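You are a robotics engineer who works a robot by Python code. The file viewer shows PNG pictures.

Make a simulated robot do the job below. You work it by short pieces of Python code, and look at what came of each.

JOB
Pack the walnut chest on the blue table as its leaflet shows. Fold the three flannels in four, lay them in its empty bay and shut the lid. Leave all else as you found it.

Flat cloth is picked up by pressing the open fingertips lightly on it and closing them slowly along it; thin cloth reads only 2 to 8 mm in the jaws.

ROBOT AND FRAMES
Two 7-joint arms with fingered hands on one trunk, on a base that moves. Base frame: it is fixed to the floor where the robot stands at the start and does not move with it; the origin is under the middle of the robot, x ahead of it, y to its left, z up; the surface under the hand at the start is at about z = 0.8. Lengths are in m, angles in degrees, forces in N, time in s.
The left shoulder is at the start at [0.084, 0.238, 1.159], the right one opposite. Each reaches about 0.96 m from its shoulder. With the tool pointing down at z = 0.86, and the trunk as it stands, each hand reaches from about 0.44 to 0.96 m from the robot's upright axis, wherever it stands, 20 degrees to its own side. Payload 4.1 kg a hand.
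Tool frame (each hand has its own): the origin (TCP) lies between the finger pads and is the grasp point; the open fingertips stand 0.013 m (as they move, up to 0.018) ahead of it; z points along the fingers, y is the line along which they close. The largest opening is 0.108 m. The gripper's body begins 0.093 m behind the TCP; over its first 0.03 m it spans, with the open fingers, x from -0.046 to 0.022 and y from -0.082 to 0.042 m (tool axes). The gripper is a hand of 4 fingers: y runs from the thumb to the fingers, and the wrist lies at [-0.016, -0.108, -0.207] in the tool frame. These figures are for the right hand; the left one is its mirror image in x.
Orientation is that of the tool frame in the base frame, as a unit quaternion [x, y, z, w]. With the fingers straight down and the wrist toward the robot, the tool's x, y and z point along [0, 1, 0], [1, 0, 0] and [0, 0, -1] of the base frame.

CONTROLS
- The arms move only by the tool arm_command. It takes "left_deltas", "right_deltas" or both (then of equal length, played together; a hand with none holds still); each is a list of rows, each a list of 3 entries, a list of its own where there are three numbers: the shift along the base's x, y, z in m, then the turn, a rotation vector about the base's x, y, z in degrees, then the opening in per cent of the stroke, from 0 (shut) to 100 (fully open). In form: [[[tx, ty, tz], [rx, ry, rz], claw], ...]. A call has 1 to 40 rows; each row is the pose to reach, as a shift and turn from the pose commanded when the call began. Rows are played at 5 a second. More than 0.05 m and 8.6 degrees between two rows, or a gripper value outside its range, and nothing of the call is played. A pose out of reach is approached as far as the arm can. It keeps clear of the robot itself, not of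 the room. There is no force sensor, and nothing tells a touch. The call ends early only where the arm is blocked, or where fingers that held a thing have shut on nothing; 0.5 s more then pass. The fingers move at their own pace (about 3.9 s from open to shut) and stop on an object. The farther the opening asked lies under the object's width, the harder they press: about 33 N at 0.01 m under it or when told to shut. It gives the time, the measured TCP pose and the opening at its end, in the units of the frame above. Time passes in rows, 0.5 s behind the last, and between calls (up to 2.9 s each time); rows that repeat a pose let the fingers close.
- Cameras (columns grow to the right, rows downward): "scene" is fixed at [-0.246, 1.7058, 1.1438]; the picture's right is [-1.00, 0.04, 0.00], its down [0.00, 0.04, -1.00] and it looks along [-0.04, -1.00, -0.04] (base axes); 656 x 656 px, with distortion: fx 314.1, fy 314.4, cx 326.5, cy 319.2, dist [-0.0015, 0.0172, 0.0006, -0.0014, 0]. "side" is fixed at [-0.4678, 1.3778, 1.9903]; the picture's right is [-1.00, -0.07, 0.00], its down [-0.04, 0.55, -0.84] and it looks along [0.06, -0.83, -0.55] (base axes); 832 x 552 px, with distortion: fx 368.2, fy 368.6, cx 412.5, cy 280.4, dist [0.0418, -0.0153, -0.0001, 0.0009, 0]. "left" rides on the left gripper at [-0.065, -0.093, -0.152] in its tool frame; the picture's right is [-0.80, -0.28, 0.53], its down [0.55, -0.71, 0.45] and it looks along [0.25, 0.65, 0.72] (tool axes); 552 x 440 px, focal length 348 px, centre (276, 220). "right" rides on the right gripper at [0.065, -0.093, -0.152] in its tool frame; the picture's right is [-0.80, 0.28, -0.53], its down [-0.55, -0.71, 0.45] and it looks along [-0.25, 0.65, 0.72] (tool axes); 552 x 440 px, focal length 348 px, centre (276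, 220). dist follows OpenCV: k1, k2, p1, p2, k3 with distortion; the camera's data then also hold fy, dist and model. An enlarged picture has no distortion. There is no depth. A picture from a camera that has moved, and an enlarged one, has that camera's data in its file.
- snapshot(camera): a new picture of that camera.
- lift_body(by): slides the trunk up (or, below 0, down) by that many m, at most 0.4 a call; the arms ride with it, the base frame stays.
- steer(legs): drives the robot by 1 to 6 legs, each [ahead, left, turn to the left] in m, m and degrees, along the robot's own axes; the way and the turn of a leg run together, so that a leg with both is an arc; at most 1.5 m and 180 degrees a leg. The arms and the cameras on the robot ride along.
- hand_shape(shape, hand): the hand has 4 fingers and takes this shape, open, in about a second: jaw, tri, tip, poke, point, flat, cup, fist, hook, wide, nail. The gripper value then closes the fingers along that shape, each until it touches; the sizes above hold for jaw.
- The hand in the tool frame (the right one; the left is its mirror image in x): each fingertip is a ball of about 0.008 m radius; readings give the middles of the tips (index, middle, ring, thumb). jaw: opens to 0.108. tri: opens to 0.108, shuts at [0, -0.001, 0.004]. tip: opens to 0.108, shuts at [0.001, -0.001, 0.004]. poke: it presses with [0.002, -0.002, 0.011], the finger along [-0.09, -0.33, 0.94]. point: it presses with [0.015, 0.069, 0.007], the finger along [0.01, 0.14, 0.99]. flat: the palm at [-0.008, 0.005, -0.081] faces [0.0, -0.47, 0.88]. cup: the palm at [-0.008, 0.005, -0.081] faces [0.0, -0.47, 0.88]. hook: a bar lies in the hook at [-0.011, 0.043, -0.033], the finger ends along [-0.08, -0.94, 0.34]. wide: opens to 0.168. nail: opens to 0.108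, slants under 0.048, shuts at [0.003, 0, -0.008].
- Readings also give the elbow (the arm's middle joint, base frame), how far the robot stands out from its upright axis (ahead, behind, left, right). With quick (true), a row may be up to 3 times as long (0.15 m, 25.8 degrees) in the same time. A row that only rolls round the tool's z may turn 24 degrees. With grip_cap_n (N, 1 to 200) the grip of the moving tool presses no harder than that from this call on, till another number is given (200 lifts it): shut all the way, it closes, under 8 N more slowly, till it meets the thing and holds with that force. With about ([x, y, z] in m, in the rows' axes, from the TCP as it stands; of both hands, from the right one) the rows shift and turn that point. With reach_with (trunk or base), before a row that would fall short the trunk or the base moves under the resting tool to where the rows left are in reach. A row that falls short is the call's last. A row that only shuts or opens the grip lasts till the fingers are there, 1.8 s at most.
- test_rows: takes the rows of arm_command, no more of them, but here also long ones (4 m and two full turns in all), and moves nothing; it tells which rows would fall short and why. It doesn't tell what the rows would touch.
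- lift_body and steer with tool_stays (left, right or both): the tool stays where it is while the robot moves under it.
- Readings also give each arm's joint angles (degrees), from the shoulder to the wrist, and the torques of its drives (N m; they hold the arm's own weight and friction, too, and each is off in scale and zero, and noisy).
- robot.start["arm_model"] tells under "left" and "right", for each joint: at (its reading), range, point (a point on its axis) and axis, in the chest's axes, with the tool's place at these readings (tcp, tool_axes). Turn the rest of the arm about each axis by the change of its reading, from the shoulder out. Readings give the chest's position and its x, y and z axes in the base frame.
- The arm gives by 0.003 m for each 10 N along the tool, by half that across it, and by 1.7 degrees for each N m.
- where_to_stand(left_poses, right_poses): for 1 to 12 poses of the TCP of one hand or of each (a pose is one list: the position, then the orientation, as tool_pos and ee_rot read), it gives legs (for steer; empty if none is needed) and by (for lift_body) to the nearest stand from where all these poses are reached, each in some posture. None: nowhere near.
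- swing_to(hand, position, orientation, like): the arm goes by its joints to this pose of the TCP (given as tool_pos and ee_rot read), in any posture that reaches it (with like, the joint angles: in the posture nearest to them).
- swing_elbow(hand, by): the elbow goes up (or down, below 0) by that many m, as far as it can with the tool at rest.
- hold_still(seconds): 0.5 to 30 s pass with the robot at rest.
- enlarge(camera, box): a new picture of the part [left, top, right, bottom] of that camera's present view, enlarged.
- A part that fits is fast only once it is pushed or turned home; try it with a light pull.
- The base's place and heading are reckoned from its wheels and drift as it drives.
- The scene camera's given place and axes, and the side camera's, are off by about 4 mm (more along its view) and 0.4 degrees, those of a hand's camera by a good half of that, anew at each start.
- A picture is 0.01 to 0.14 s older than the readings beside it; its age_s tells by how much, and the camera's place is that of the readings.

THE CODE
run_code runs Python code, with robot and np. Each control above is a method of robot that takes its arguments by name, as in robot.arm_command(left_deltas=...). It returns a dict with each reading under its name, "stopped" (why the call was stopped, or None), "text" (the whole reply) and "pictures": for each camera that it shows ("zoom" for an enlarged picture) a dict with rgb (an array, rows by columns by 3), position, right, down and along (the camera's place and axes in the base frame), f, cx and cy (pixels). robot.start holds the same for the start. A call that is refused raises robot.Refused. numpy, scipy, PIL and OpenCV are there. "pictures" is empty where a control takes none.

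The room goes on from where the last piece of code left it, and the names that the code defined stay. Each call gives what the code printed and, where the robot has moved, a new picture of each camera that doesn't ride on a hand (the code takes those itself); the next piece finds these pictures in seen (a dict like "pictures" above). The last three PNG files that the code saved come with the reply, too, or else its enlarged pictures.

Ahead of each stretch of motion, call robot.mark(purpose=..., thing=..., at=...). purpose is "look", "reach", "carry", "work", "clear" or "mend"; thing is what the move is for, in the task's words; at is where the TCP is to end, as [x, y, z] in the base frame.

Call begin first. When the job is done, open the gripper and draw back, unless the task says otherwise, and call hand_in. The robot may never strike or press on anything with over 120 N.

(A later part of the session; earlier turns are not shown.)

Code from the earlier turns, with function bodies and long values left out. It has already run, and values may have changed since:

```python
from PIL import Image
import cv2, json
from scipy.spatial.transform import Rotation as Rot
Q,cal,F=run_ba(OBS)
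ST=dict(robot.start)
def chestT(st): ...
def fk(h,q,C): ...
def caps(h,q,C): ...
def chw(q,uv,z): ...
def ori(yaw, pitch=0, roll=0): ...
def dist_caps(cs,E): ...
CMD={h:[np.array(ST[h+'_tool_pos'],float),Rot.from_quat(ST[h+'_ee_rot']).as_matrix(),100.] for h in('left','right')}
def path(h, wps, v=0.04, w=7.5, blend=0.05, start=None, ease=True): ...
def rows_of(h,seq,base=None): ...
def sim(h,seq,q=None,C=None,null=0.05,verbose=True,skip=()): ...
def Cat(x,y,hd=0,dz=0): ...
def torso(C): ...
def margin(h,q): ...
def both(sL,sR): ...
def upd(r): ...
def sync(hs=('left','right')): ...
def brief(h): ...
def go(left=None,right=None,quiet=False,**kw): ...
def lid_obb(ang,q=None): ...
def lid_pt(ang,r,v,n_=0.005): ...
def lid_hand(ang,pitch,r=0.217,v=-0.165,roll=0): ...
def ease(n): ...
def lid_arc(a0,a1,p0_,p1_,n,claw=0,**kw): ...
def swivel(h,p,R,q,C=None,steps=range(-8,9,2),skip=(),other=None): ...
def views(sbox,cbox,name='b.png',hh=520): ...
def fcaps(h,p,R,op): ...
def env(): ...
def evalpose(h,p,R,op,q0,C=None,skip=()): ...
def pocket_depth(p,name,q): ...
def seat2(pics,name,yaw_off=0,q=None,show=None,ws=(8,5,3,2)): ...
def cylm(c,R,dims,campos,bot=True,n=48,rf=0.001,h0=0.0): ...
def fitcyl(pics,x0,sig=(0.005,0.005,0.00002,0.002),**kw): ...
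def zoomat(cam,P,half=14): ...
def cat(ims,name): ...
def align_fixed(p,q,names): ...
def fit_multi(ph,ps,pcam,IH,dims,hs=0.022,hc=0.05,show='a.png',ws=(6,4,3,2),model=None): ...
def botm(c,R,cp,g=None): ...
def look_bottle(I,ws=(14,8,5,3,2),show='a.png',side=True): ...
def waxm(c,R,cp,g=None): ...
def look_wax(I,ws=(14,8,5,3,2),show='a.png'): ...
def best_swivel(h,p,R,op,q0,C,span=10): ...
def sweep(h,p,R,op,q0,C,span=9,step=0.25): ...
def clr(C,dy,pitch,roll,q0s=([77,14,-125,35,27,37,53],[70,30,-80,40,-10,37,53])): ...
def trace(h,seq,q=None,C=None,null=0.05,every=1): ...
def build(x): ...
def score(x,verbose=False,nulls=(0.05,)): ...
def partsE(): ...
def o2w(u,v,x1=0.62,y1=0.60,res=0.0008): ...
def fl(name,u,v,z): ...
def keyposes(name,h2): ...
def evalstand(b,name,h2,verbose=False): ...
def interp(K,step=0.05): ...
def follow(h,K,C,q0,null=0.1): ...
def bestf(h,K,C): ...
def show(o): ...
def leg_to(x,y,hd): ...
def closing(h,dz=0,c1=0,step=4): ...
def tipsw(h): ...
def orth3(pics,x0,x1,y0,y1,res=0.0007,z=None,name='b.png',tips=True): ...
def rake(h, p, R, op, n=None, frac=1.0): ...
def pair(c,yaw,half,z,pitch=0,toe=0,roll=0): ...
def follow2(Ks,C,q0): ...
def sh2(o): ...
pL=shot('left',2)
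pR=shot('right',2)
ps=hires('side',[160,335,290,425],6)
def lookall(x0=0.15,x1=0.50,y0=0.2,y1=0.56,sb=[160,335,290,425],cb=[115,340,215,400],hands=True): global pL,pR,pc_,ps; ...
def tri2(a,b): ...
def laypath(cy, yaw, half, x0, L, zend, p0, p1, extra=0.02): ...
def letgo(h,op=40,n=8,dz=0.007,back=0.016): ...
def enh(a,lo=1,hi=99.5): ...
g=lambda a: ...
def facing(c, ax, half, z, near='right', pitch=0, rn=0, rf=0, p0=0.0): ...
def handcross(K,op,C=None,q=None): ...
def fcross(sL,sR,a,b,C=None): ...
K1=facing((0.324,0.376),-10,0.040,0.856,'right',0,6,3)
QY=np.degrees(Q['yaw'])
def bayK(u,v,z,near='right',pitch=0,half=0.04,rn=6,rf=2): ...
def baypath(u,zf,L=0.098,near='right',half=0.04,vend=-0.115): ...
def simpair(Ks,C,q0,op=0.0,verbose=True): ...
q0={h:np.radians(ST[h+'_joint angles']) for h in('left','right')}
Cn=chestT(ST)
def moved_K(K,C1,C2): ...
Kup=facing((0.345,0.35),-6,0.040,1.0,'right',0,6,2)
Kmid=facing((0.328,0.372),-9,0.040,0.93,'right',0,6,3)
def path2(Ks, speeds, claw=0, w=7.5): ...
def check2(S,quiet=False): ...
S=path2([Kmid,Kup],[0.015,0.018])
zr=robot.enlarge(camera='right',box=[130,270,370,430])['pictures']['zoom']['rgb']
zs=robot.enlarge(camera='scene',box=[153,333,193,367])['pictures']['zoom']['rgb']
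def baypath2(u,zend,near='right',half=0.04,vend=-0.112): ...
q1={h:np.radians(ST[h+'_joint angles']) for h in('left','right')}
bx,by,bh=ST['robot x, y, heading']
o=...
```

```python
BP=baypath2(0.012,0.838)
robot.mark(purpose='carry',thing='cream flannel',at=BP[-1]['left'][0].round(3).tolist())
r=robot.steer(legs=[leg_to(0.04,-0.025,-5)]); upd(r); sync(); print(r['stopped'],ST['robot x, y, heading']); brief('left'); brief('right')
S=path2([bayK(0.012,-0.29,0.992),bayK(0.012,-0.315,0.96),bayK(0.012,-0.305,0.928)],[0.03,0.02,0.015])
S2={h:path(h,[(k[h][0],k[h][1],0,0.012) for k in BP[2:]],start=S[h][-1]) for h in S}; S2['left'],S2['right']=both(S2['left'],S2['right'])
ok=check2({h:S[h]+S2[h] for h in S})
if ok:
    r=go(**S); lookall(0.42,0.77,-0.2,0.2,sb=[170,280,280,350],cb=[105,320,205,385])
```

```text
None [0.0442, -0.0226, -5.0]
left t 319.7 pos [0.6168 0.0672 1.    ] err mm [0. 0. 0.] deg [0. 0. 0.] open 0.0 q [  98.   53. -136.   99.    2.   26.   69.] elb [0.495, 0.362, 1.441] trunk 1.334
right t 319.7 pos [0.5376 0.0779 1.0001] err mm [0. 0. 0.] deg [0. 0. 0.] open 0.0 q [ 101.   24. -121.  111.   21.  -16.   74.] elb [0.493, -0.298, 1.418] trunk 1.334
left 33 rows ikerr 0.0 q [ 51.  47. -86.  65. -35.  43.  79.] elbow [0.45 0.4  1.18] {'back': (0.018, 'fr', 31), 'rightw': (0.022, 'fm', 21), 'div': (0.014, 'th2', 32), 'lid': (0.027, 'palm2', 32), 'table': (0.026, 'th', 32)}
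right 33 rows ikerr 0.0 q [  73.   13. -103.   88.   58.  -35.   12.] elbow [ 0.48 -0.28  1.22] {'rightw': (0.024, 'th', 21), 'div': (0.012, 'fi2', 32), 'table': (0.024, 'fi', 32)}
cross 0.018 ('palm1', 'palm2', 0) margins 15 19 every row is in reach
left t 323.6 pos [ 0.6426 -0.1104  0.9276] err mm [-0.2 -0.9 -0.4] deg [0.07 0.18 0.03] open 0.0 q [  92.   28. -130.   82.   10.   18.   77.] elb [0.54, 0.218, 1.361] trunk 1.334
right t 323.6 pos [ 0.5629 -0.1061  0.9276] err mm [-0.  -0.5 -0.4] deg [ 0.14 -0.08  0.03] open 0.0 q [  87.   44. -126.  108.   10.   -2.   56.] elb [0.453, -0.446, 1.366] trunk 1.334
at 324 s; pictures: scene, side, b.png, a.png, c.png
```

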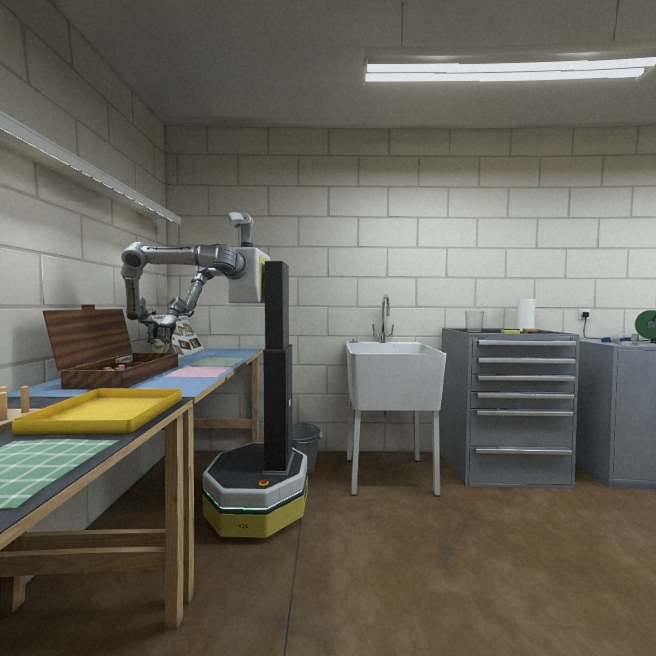

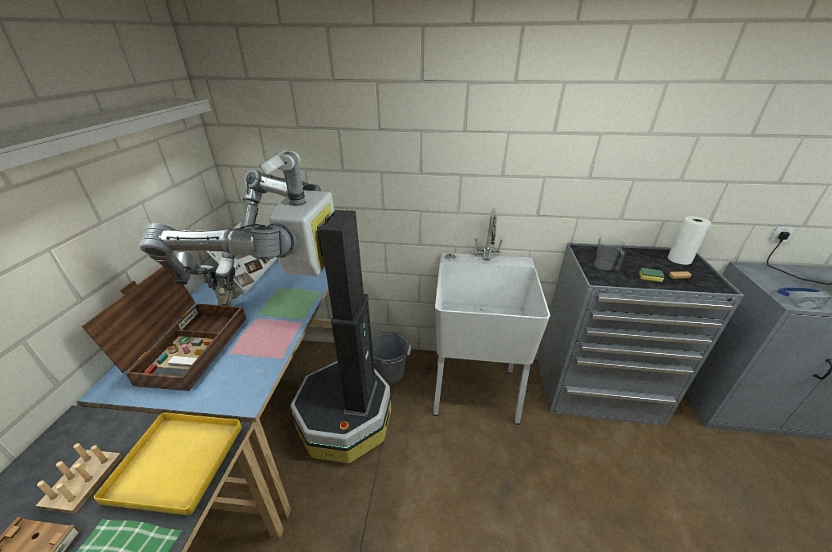

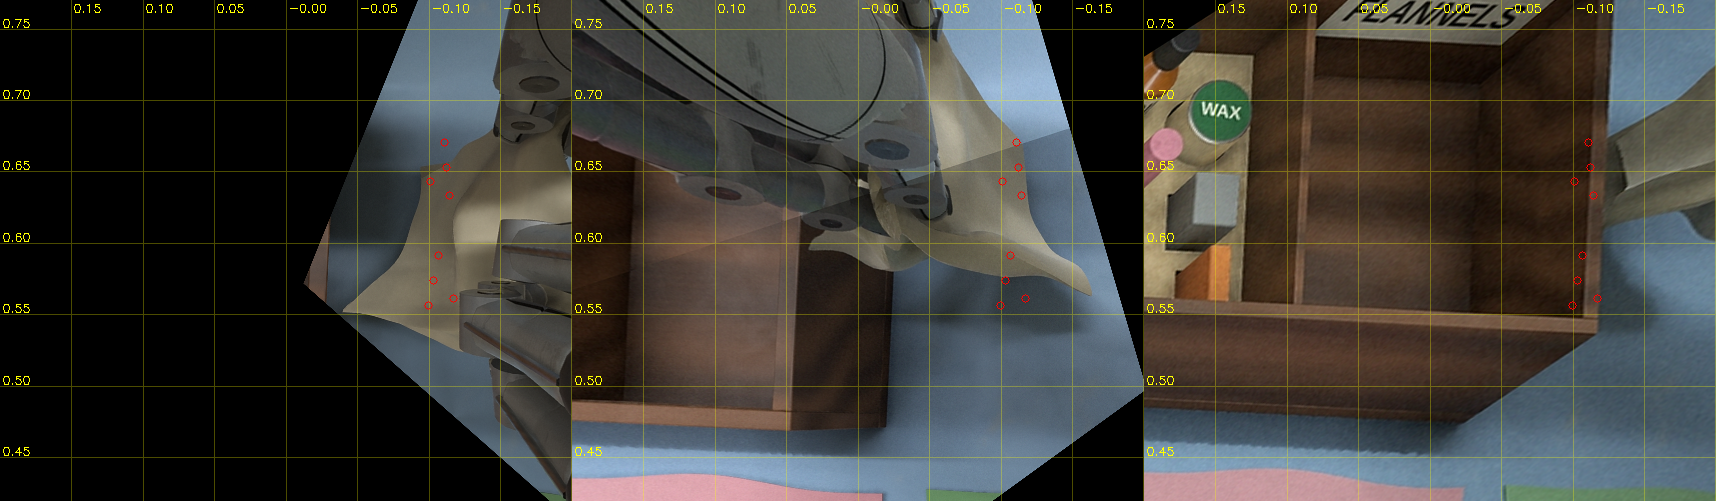

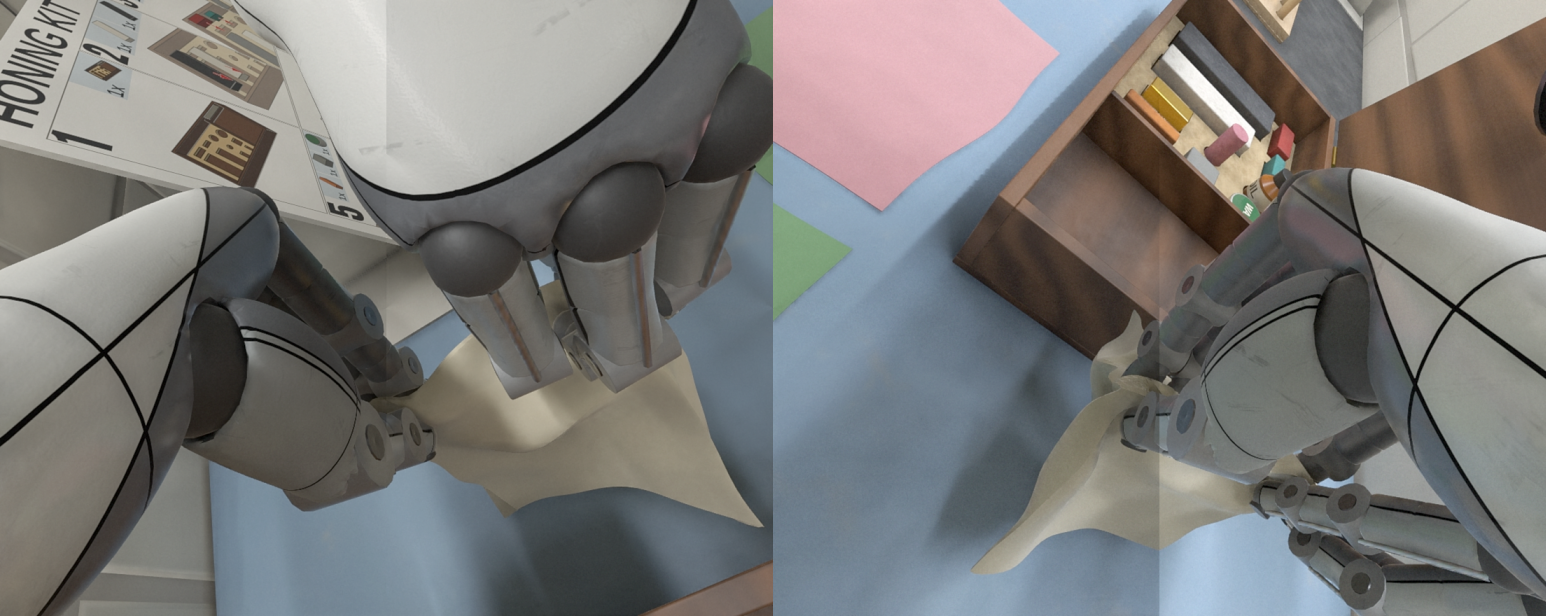

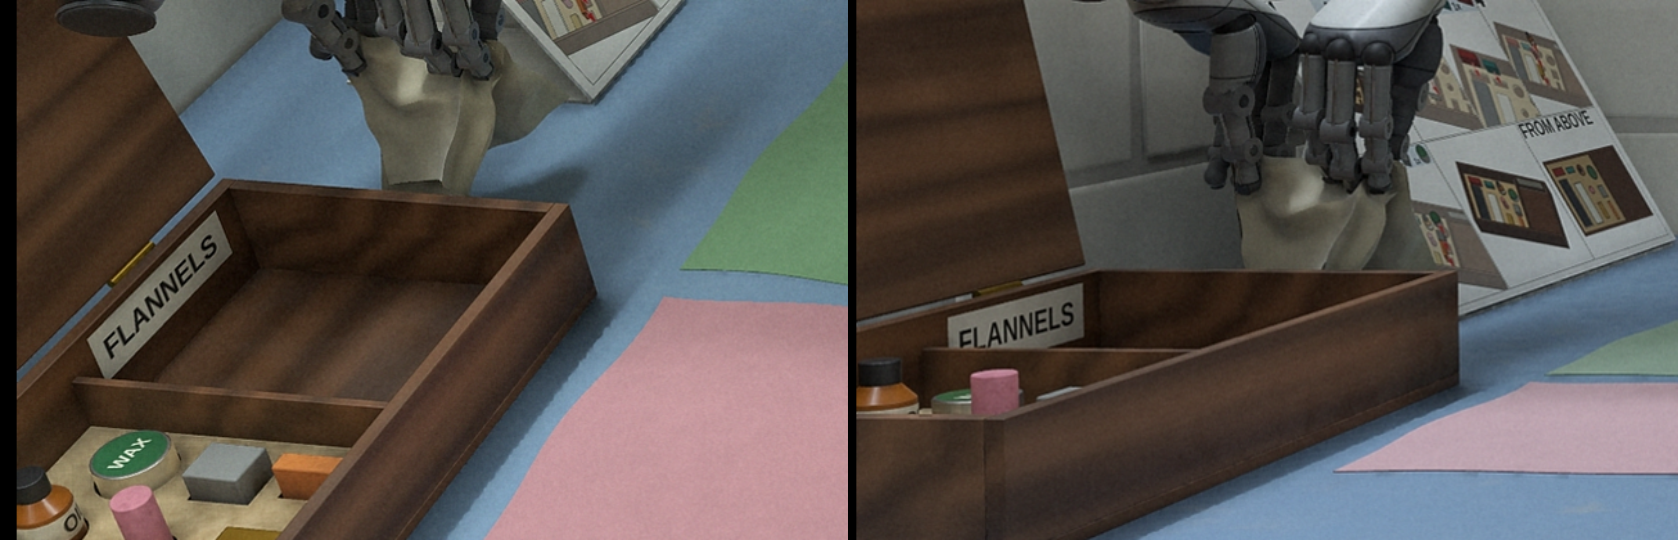

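```python
Q0=dict(Q); print(Q)
DR=np.array([-0.003,0.003,0])
def shiftK(K,d): return {h:(K[h][0]+d,K[h][1]) for h in('left','right')}
S=path2([shiftK(k,DR) for k in BP[2:]],[0.012,0.012,0.011,0.008])
r=go(**S); lookall(0.42,0.77,-0.2,0.2,sb=[170,280,280,350],cb=[105,320,205,385])
```

```text
{'cx': 0.6057, 'cy': 0.1977, 'yaw': np.float64(-0.04852015320544236), 'a': np.float64(0.11930594430869484), 'b': np.float64(0.22943506334810537), 't': np.float64(0.009132576131765067), 'z0': np.float64(0.7993142646828195), 'zr': np.float64(0.8735666541578255), 'zi': 0.8184, 'zf': 0.8078, 'zd': np.float64(0.8533007133981283), 'dv': np.float64(-0.05359748278694404), 'dt': np.float64(0.005296706729482953)}
left t 329.6 pos [0.6492 0.0861 0.8374] err mm [-0.  -0.2 -0.6] deg [ 0.08 -0.04  0.19] open 0.0 q [  68.   48. -119.   76.    7.   32.   53.] elb [0.484, 0.382, 1.26] trunk 1.334
right t 329.6 pos [0.5699 0.0901 0.8374] err mm [ 0.6 -0.1 -0.6] deg [ 0.03  0.11 -0.05] open 0.0 q [  92.    6. -133.   85.   31.   -7.   64.] elb [0.493, -0.2, 1.318] trunk 1.334
at 330 s; pictures: scene, side, b.png, a.png, c.png
```

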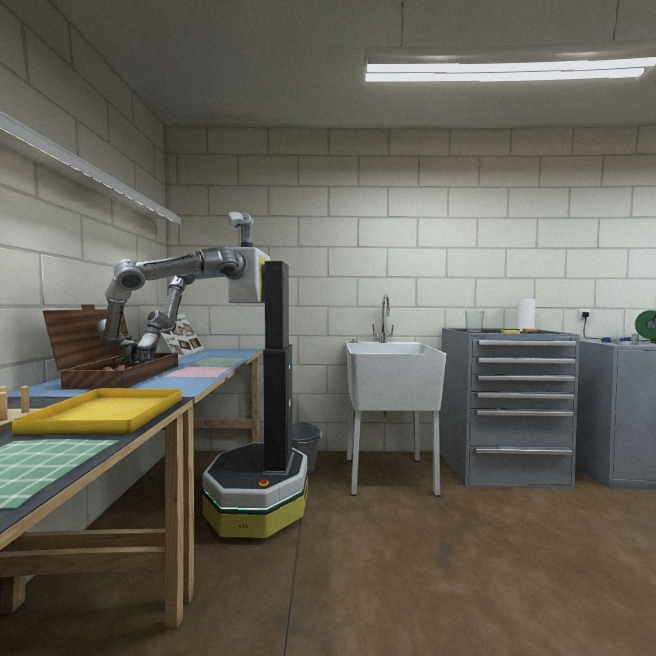

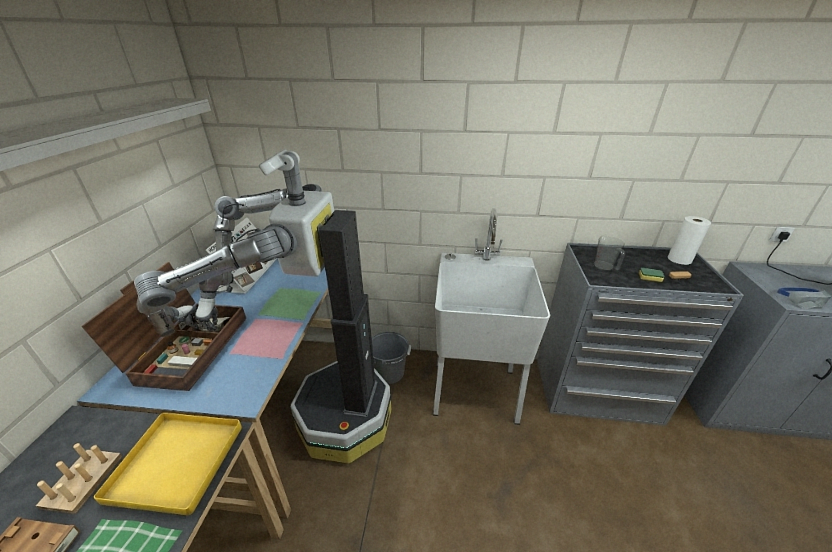

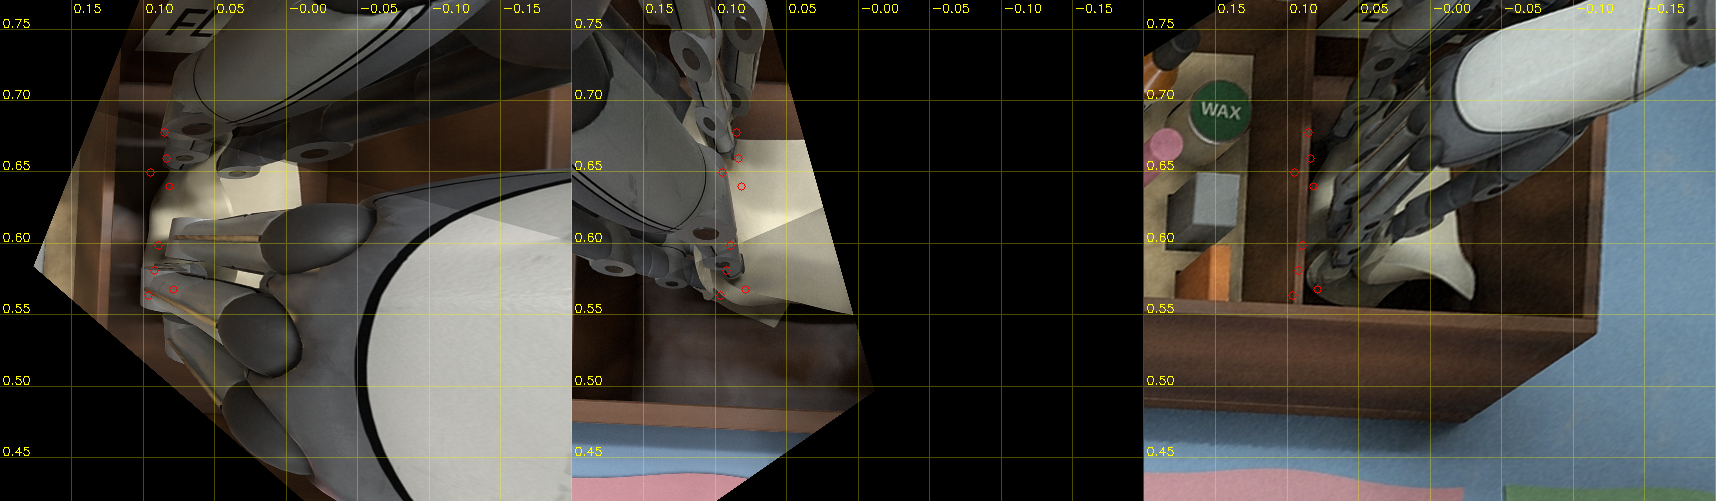

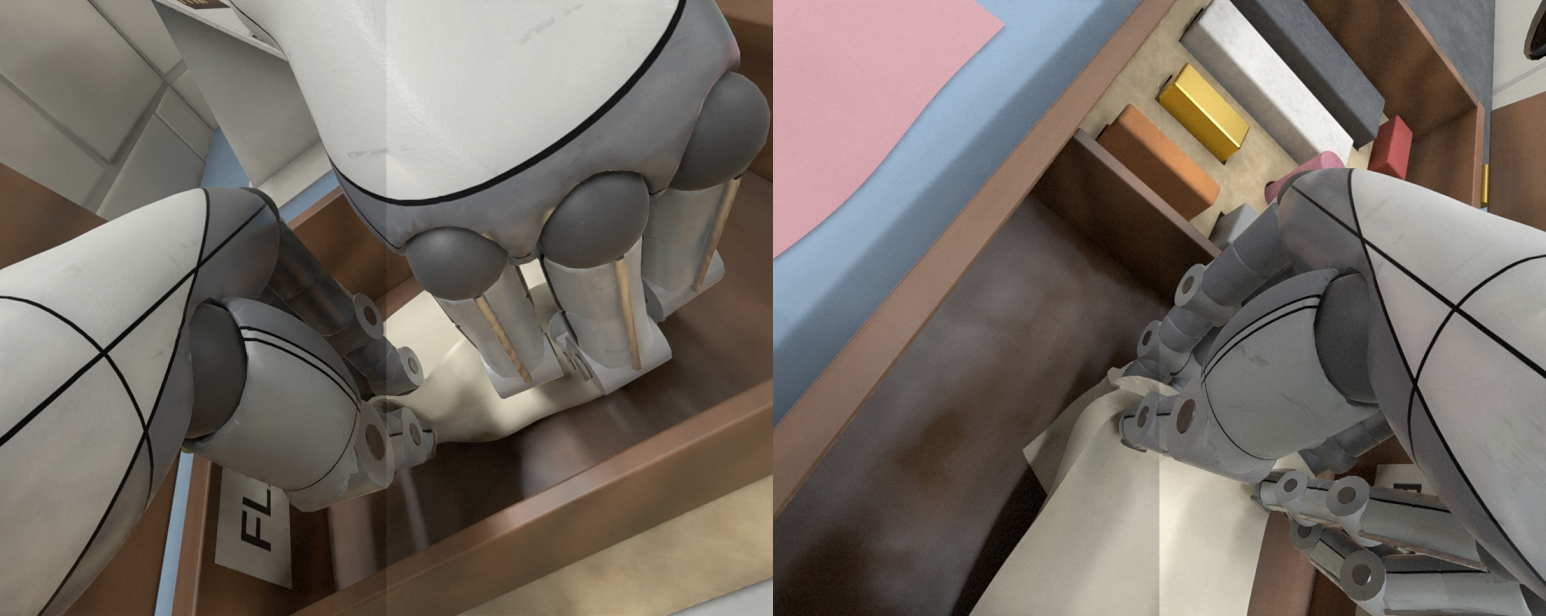

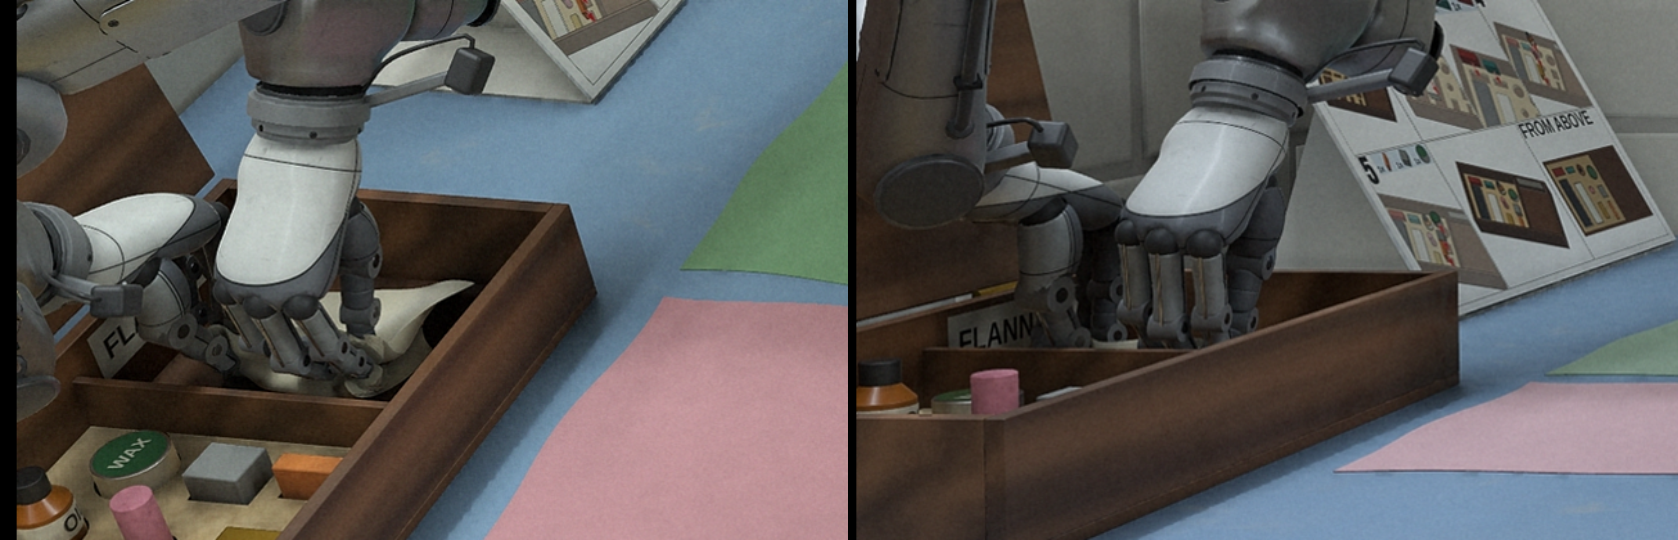

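```python
Ka=shiftK(bayK(0.012,-0.112,0.845,'right',7),DR); Ka['claw']=30
Kb=shiftK(bayK(0.012,-0.112,0.895,'right',3),DR); Kb['claw']=36
Kc={'left':(np.array([0.60,0.17,0.96]),ori(-75,3,5)),'right':(np.array([0.54,0.0,0.96]),ori(65,3,-5)),'claw':55}
S={h:[(CMD[h][0]+(Ka[h][0]-CMD[h][0])*(k+1)/7,Rot.from_rotvec(Rot.from_matrix(Ka[h][1]@CMD[h][1].T).as_rotvec()*(k+1)/7).as_matrix()@CMD[h][1],30) for k in range(7)] for h in('left','right')}
sv={h:list(CMD[h]) for h in CMD}
for h in S: CMD[h]=list(S[h][-1])
S2=path2([Kb,Kc],[0.012,0.025])
for h in S: CMD[h]=sv[h]; S[h]=S[h]+S2[h]
if check2(S):
    robot.mark(purpose='clear',thing='cream flannel',at=Kc['left'][0].tolist())
    r=go(**S); lookall(0.45,0.75,-0.08,0.2,sb=[175,295,255,345],cb=[105,320,205,385]); orth3([pL,pR,ps],0.46,0.74,-0.07,0.17,res=0.0005,z=0.815,tips=False)
```

```text
left 18 rows ikerr 0.0 q [  71.   74. -110.  104.  -39.   13.  101.] elbow [0.4  0.5  1.36] {'back': (0.022, 'fr', 6), 'div': (0.002, 'th2', 0), 'lid': (0.031, 'palm2', 1), 'table': (0.024, 'th', 0)}
right 18 rows ikerr 0.0 q [ 67.  38. -95. 120.  28. -44.  48.] elbow [ 0.44 -0.44  1.24] {'div': (-0.001, 'fm', 0), 'table': (0.022, 'fi', 0)}
cross 0.007 ('palm1', 'palm2', 13) margins 30 15 every row is in reach
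left t 333.7 pos [0.6001 0.1698 0.96  ] err mm [ 0.1 -0.2 -0. ] deg [0.01 0.08 0.09] open 0.0585 q [  80.   73. -124.  112.   -2.    4.   66.] elb [0.411, 0.489, 1.384] trunk 1.334
right t 333.7 pos [ 0.5401 -0.0003  0.9598] err mm [ 0.1 -0.3 -0.2] deg [-0.03 -0.09 -0.  ] open 0.0579 q [  84.   36. -116.  118.   11.  -32.   77.] elb [0.473, -0.402, 1.334] trunk 1.334
at 334 s; pictures: scene, side, a.png, c.png, b.png
```

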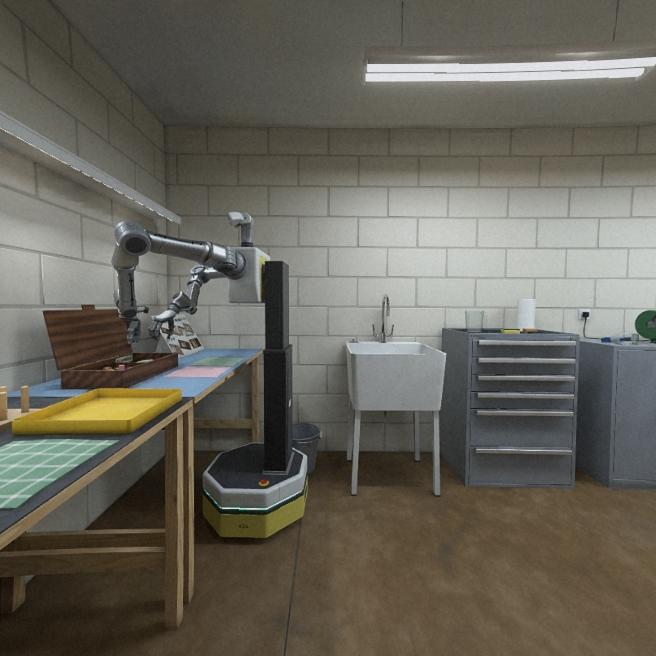

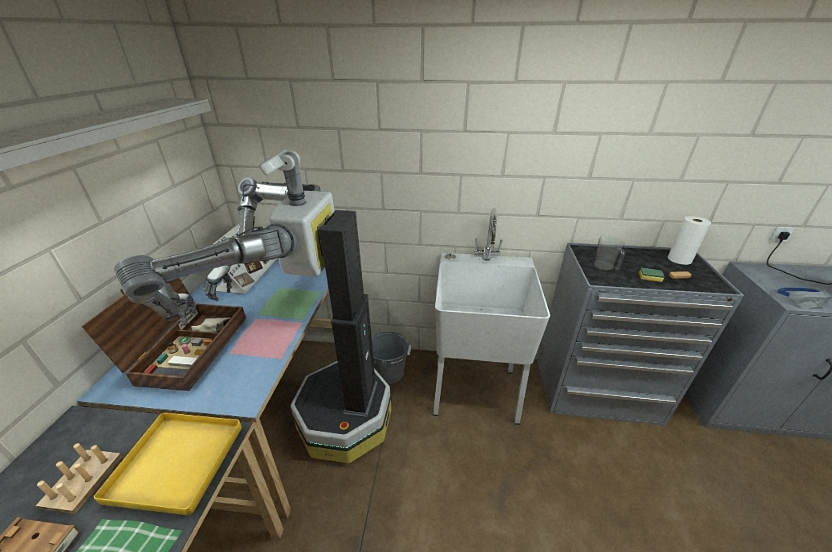

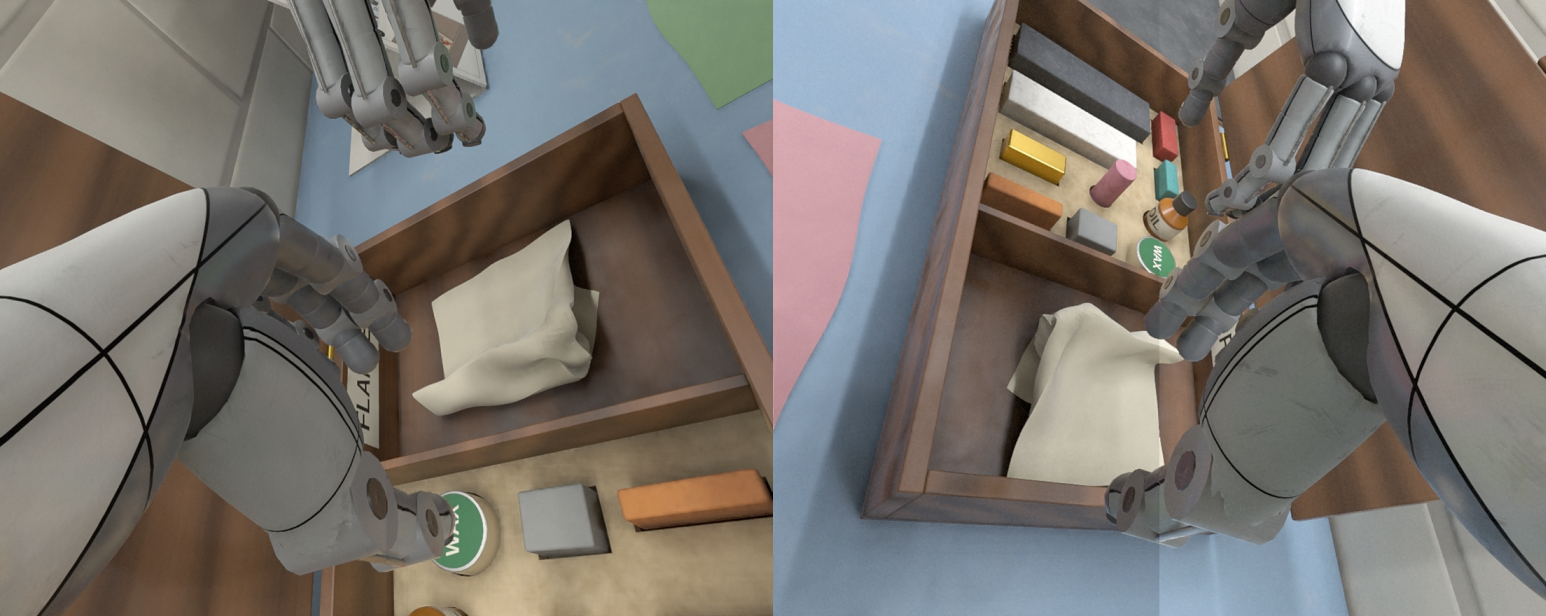

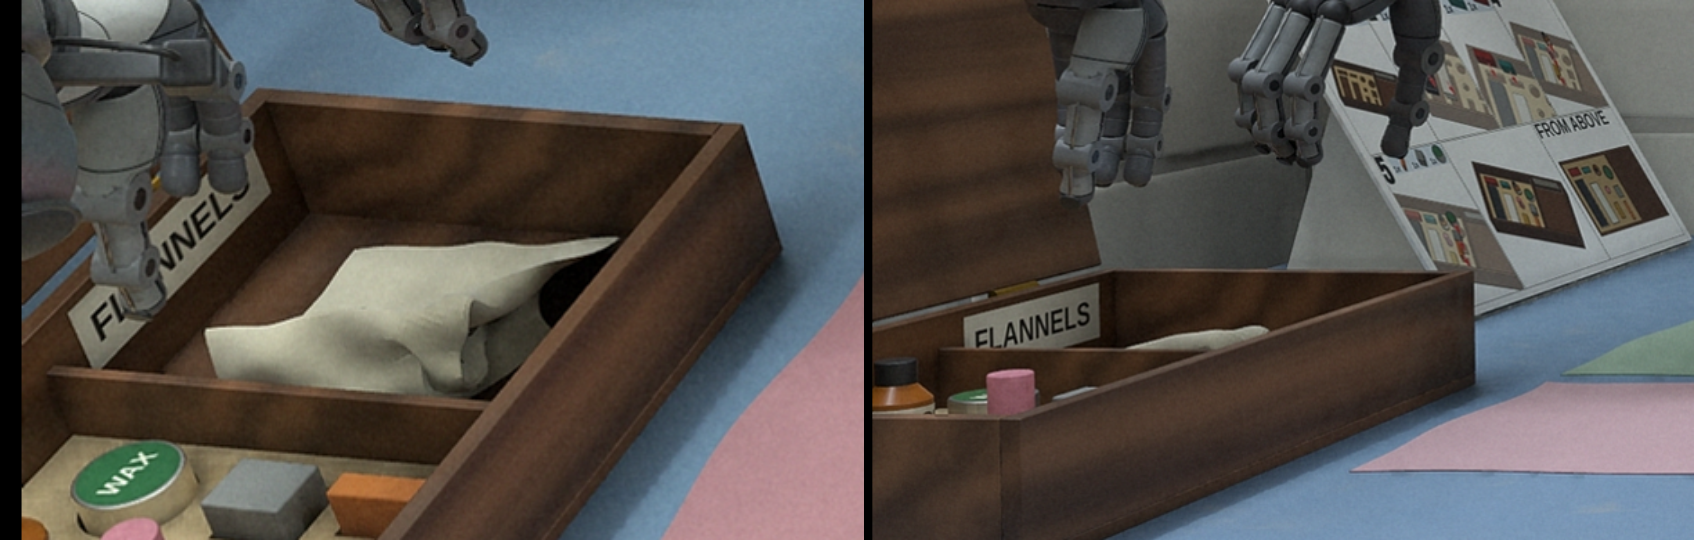

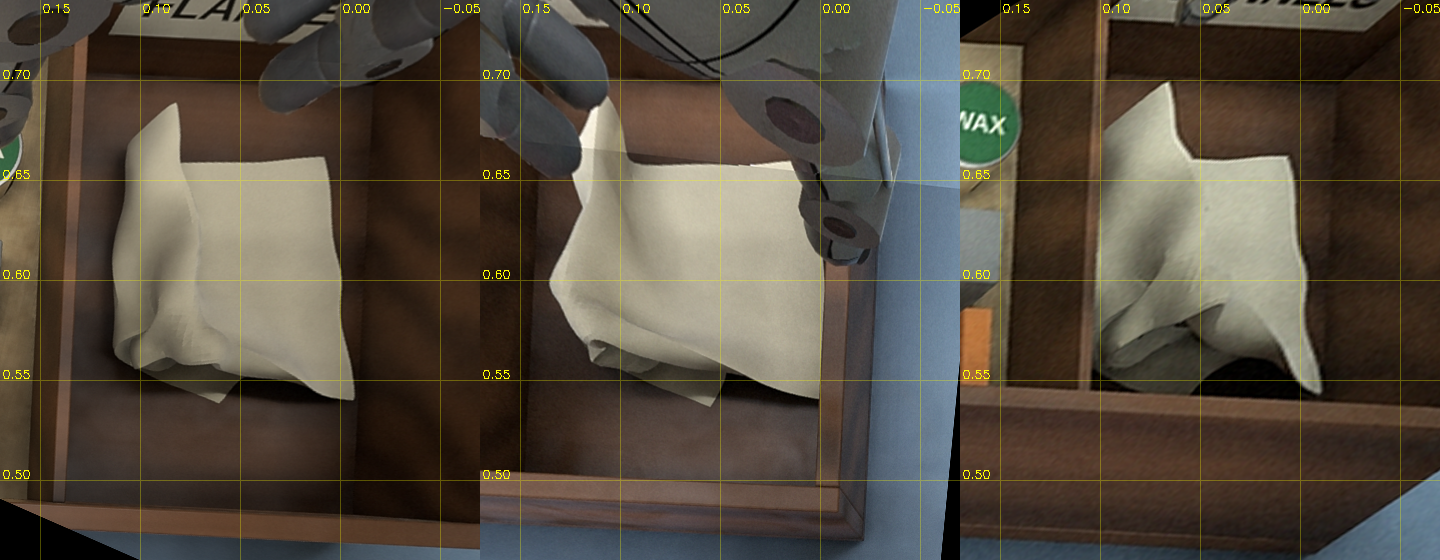

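```python
def xe(y): return 0.1655+(y-0.24)*0.050     # front edge of the table
TY=-2.8
def tipoff(op): 
    w=0.008+op*0.00054; return np.array([0,w,0.0042]),np.array([0,-w,0.003])
def atF(F,R,op): return np.array(F,float)-R@tipoff(op)[0]
def edgeK(ys,d,zF,pitch,op,toe=0):
    o={}
    for h,y in ys.items():
        R=ori(TY+(-toe if h=='left' else toe),pitch); F=np.array([xe(y)+d,y-d*0.049,zF]); o[h]=(atF(F,R,op),R)
    o['claw']=op; return o
q1={h:np.radians(ST[h+'_joint angles']) for h in('left','right')}; bx,by,bh=ST['robot x, y, heading']; Know={h:(CMD[h][0],CMD[h][1]) for h in CMD}
ys={'left':0.215,'right':0.017}
for b in [(-0.18,0.11,-3,0.18),(-0.21,0.14,-3,0.18),(-0.18,0.11,-3,0.10),(-0.18,0.11,-3,0.26)]:
    Cb=Cat(*b); Km=moved_K(Know,Cat(bx,by,bh,0.18),Cb); print(b)
    for pitch in(35,):
        Ks=[Km,pair((0.30,0.13),-3,0.11,0.93,10,20),edgeK(ys,0.055,0.85,pitch,62),edgeK(ys,0.055,0.809,pitch,62),edgeK(ys,0.0,0.809,pitch,45),pair((0.17,0.115),-3,0.1,0.85,30),pair((0.26,0.11),-3,0.1,0.90,15),pair((0.37,0.105),-3,0.1,0.825,-10)]
        o=simpair(Ks,Cb,q1)
        for h in('left','right'): print('     ',h,[np.degrees(o[h][i]).round(0).astype(int).tolist() for i in(5,17,23,35)],'elb',fk(h,o[h][23],Cb)[2][3].round(2),'torso',round(min(min(dist_caps({k:v for k,v in caps(h,q,Cb).items() if k!='upper'},torso(Cb)))[0] for q in o[h]),3))
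```

```text
(-0.18, 0.11, -3, 0.18)
    L e0.000 m11 [ 19  22 -46 104   8 -83  53]  R e0.000 m13 [ 17  12 -42 100   1 -85  48] cr 0.026 ('cam', 'cam') {'table': (-0.018, 'r', 'fm', 17)}
      left [[41, 61, -91, 132, -10, -62, 91], [-4, 35, -76, 101, -74, -69, 110], [-12, 35, -73, 102, -81, -68, 110], [0, 28, -56, 127, -31, -78, 63]] elb [-0.16  0.54  1.01] torso 0.121
      right [[48, 47, -95, 130, -6, -74, 94], [-3, 30, -77, 98, -73, -72, 107], [-11, 29, -75, 100, -81, -69, 106], [-2, 19, -56, 124, -35, -79, 58]] elb [-0.2  -0.29  0.99] torso 0.121
(-0.21, 0.14, -3, 0.18)
    L e0.000 m15 [ 22  17 -44  97   7 -82  51]  R e0.000 m16 [ 23  20 -45  98   9 -82  53] cr 0.026 ('cam', 'cam') {'table': (-0.018, 'r', 'fm', 17)}
      left [[46, 56, -91, 128, -5, -63, 90], [0, 31, -76, 98, -70, -70, 108], [-8, 31, -73, 100, -77, -68, 106], [3, 22, -55, 122, -29, -78, 60]] elb [-0.16  0.55  0.99] torso 0.14
      right [[49, 52, -94, 127, -4, -67, 93], [1, 33, -77, 99, -70, -70, 109], [-8, 33, -73, 101, -77, -68, 108], [4, 25, -55, 123, -28, -78, 62]] elb [-0.2  -0.28  1.  ] torso 0.14
(-0.18, 0.11, -3, 0.1)
    L e0.000 m 1 [ 17  11 -32 112   2 -98  38]  R e0.000 m 3 [ 17   2 -31 108  -5 -98  34] cr 0.019 ('wrist', 'wrist') {'table': (-0.018, 'r', 'fm', 17)}
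      left [[55, 67, -97, 143, -2, -66, 94], [-4, 38, -75, 116, -70, -73, 98], [-14, 38, -73, 118, -77, -70, 97], [-1, 18, -49, 138, -28, -89, 45]] elb [-0.17  0.56  0.94] torso 0.058
      right [[59, 51, -96, 140, 3, -80, 96], [-5, 31, -76, 113, -70, -74, 93], [-14, 31, -74, 115, -78, -71, 93], [-2, 8, -50, 134, -34, -88, 40]] elb [-0.21 -0.29  0.92] torso 0.058
(-0.18, 0.11, -3, 0.26)
    L e0.000 m22 [ 19  24 -53  92   6 -70  60]  R e0.000 m23 [ 19  16 -51  89   2 -72  57] cr 0.026 ('cam', 'cam') {'table': (-0.018, 'r', 'fm', 17)}
      left [[30, 55, -85, 120, -17, -55, 88], [-5, 30, -73, 83, -81, -65, 123], [-10, 30, -72, 85, -86, -65, 123], [-1, 29, -59, 114, -36, -66, 73]] elb [-0.15  0.52  1.07] torso 0.185
      right [[39, 43, -94, 118, -14, -66, 93], [-2, 25, -78, 81, -78, -68, 120], [-9, 25, -75, 83, -85, -68, 120], [-2, 22, -59, 111, -38, -68, 70]] elb [-0.18 -0.26  1.06] torso 0.186
at 334 s; pictures: none, as the robot has not moved
```

```python
Kh=edgeK(ys,0.056,0.838,35,62)
robot.mark(purpose='reach',thing='pink flannel',at=edgeK(ys,0.056,0.809,35,62)['left'][0].round(3).tolist())
r=robot.steer(legs=[leg_to(-0.195,0.125,-3)]); upd(r); sync(); print(r['stopped'],ST['robot x, y, heading']); brief('left'); brief('right')
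Km=pair((0.28,0.15),-3,0.115,0.925,12,20); Km['claw']=60
S=path2([Km,Kh],[0.03,0.02])
if check2(S):
    r=go(**S); lookall(0.10,0.48,-0.08,0.30,sb=[215,300,325,380],cb=[160,345,260,405])
```

```text
None [-0.2, 0.1296, -3.1]
left t 336.1 pos [0.3475 0.339  0.9605] err mm [0. 0. 0.] deg [0. 0. 0.] open 0.0585 q [  80.   73. -124.  112.   -2.    4.   66.] elb [0.149, 0.651, 1.384] trunk 1.334
right t 336.1 pos [0.2929 0.1673 0.9605] err mm [0. 0. 0.] deg [0. 0. 0.] open 0.0579 q [  84.   36. -116.  118.   12.  -32.   77.] elb [0.241, -0.236, 1.334] trunk 1.334
left 17 rows ikerr 0.0 q [  5.  36. -83. 105. -66. -78. 107.] elbow [-0.07  0.56  1.01] {'table': (0.004, 'th', 14)}
right 17 rows ikerr 0.0 q [  9.  35. -88. 105. -63. -81. 108.] elbow [-0.09 -0.31  1.01] {'table': (0.005, 'th', 14)}
cross 0.026 ('cam', 'cam', 16) margins 14 16 every row is in reach
left t 340.0 pos [0.1834 0.2137 0.8254] err mm [-0.5 -0.3  7.8] deg [ 0.21  0.07 -0.02] open 0.0578 q [ 18.  37. -99. 107. -58. -90. 113.] elb [0.009, 0.557, 1.027] trunk 1.335
right t 340.0 pos [0.1731 0.0138 0.8244] err mm [-0.9 -2.2  6.8] deg [0.01 0.08 0.08] open 0.0587 q [  29.   34. -112.  108.  -50. -100.  120.] elb [0.029, -0.301, 1.044] trunk 1.335
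at 340 s; pictures: scene, side, b.png, a.png, c.png
```

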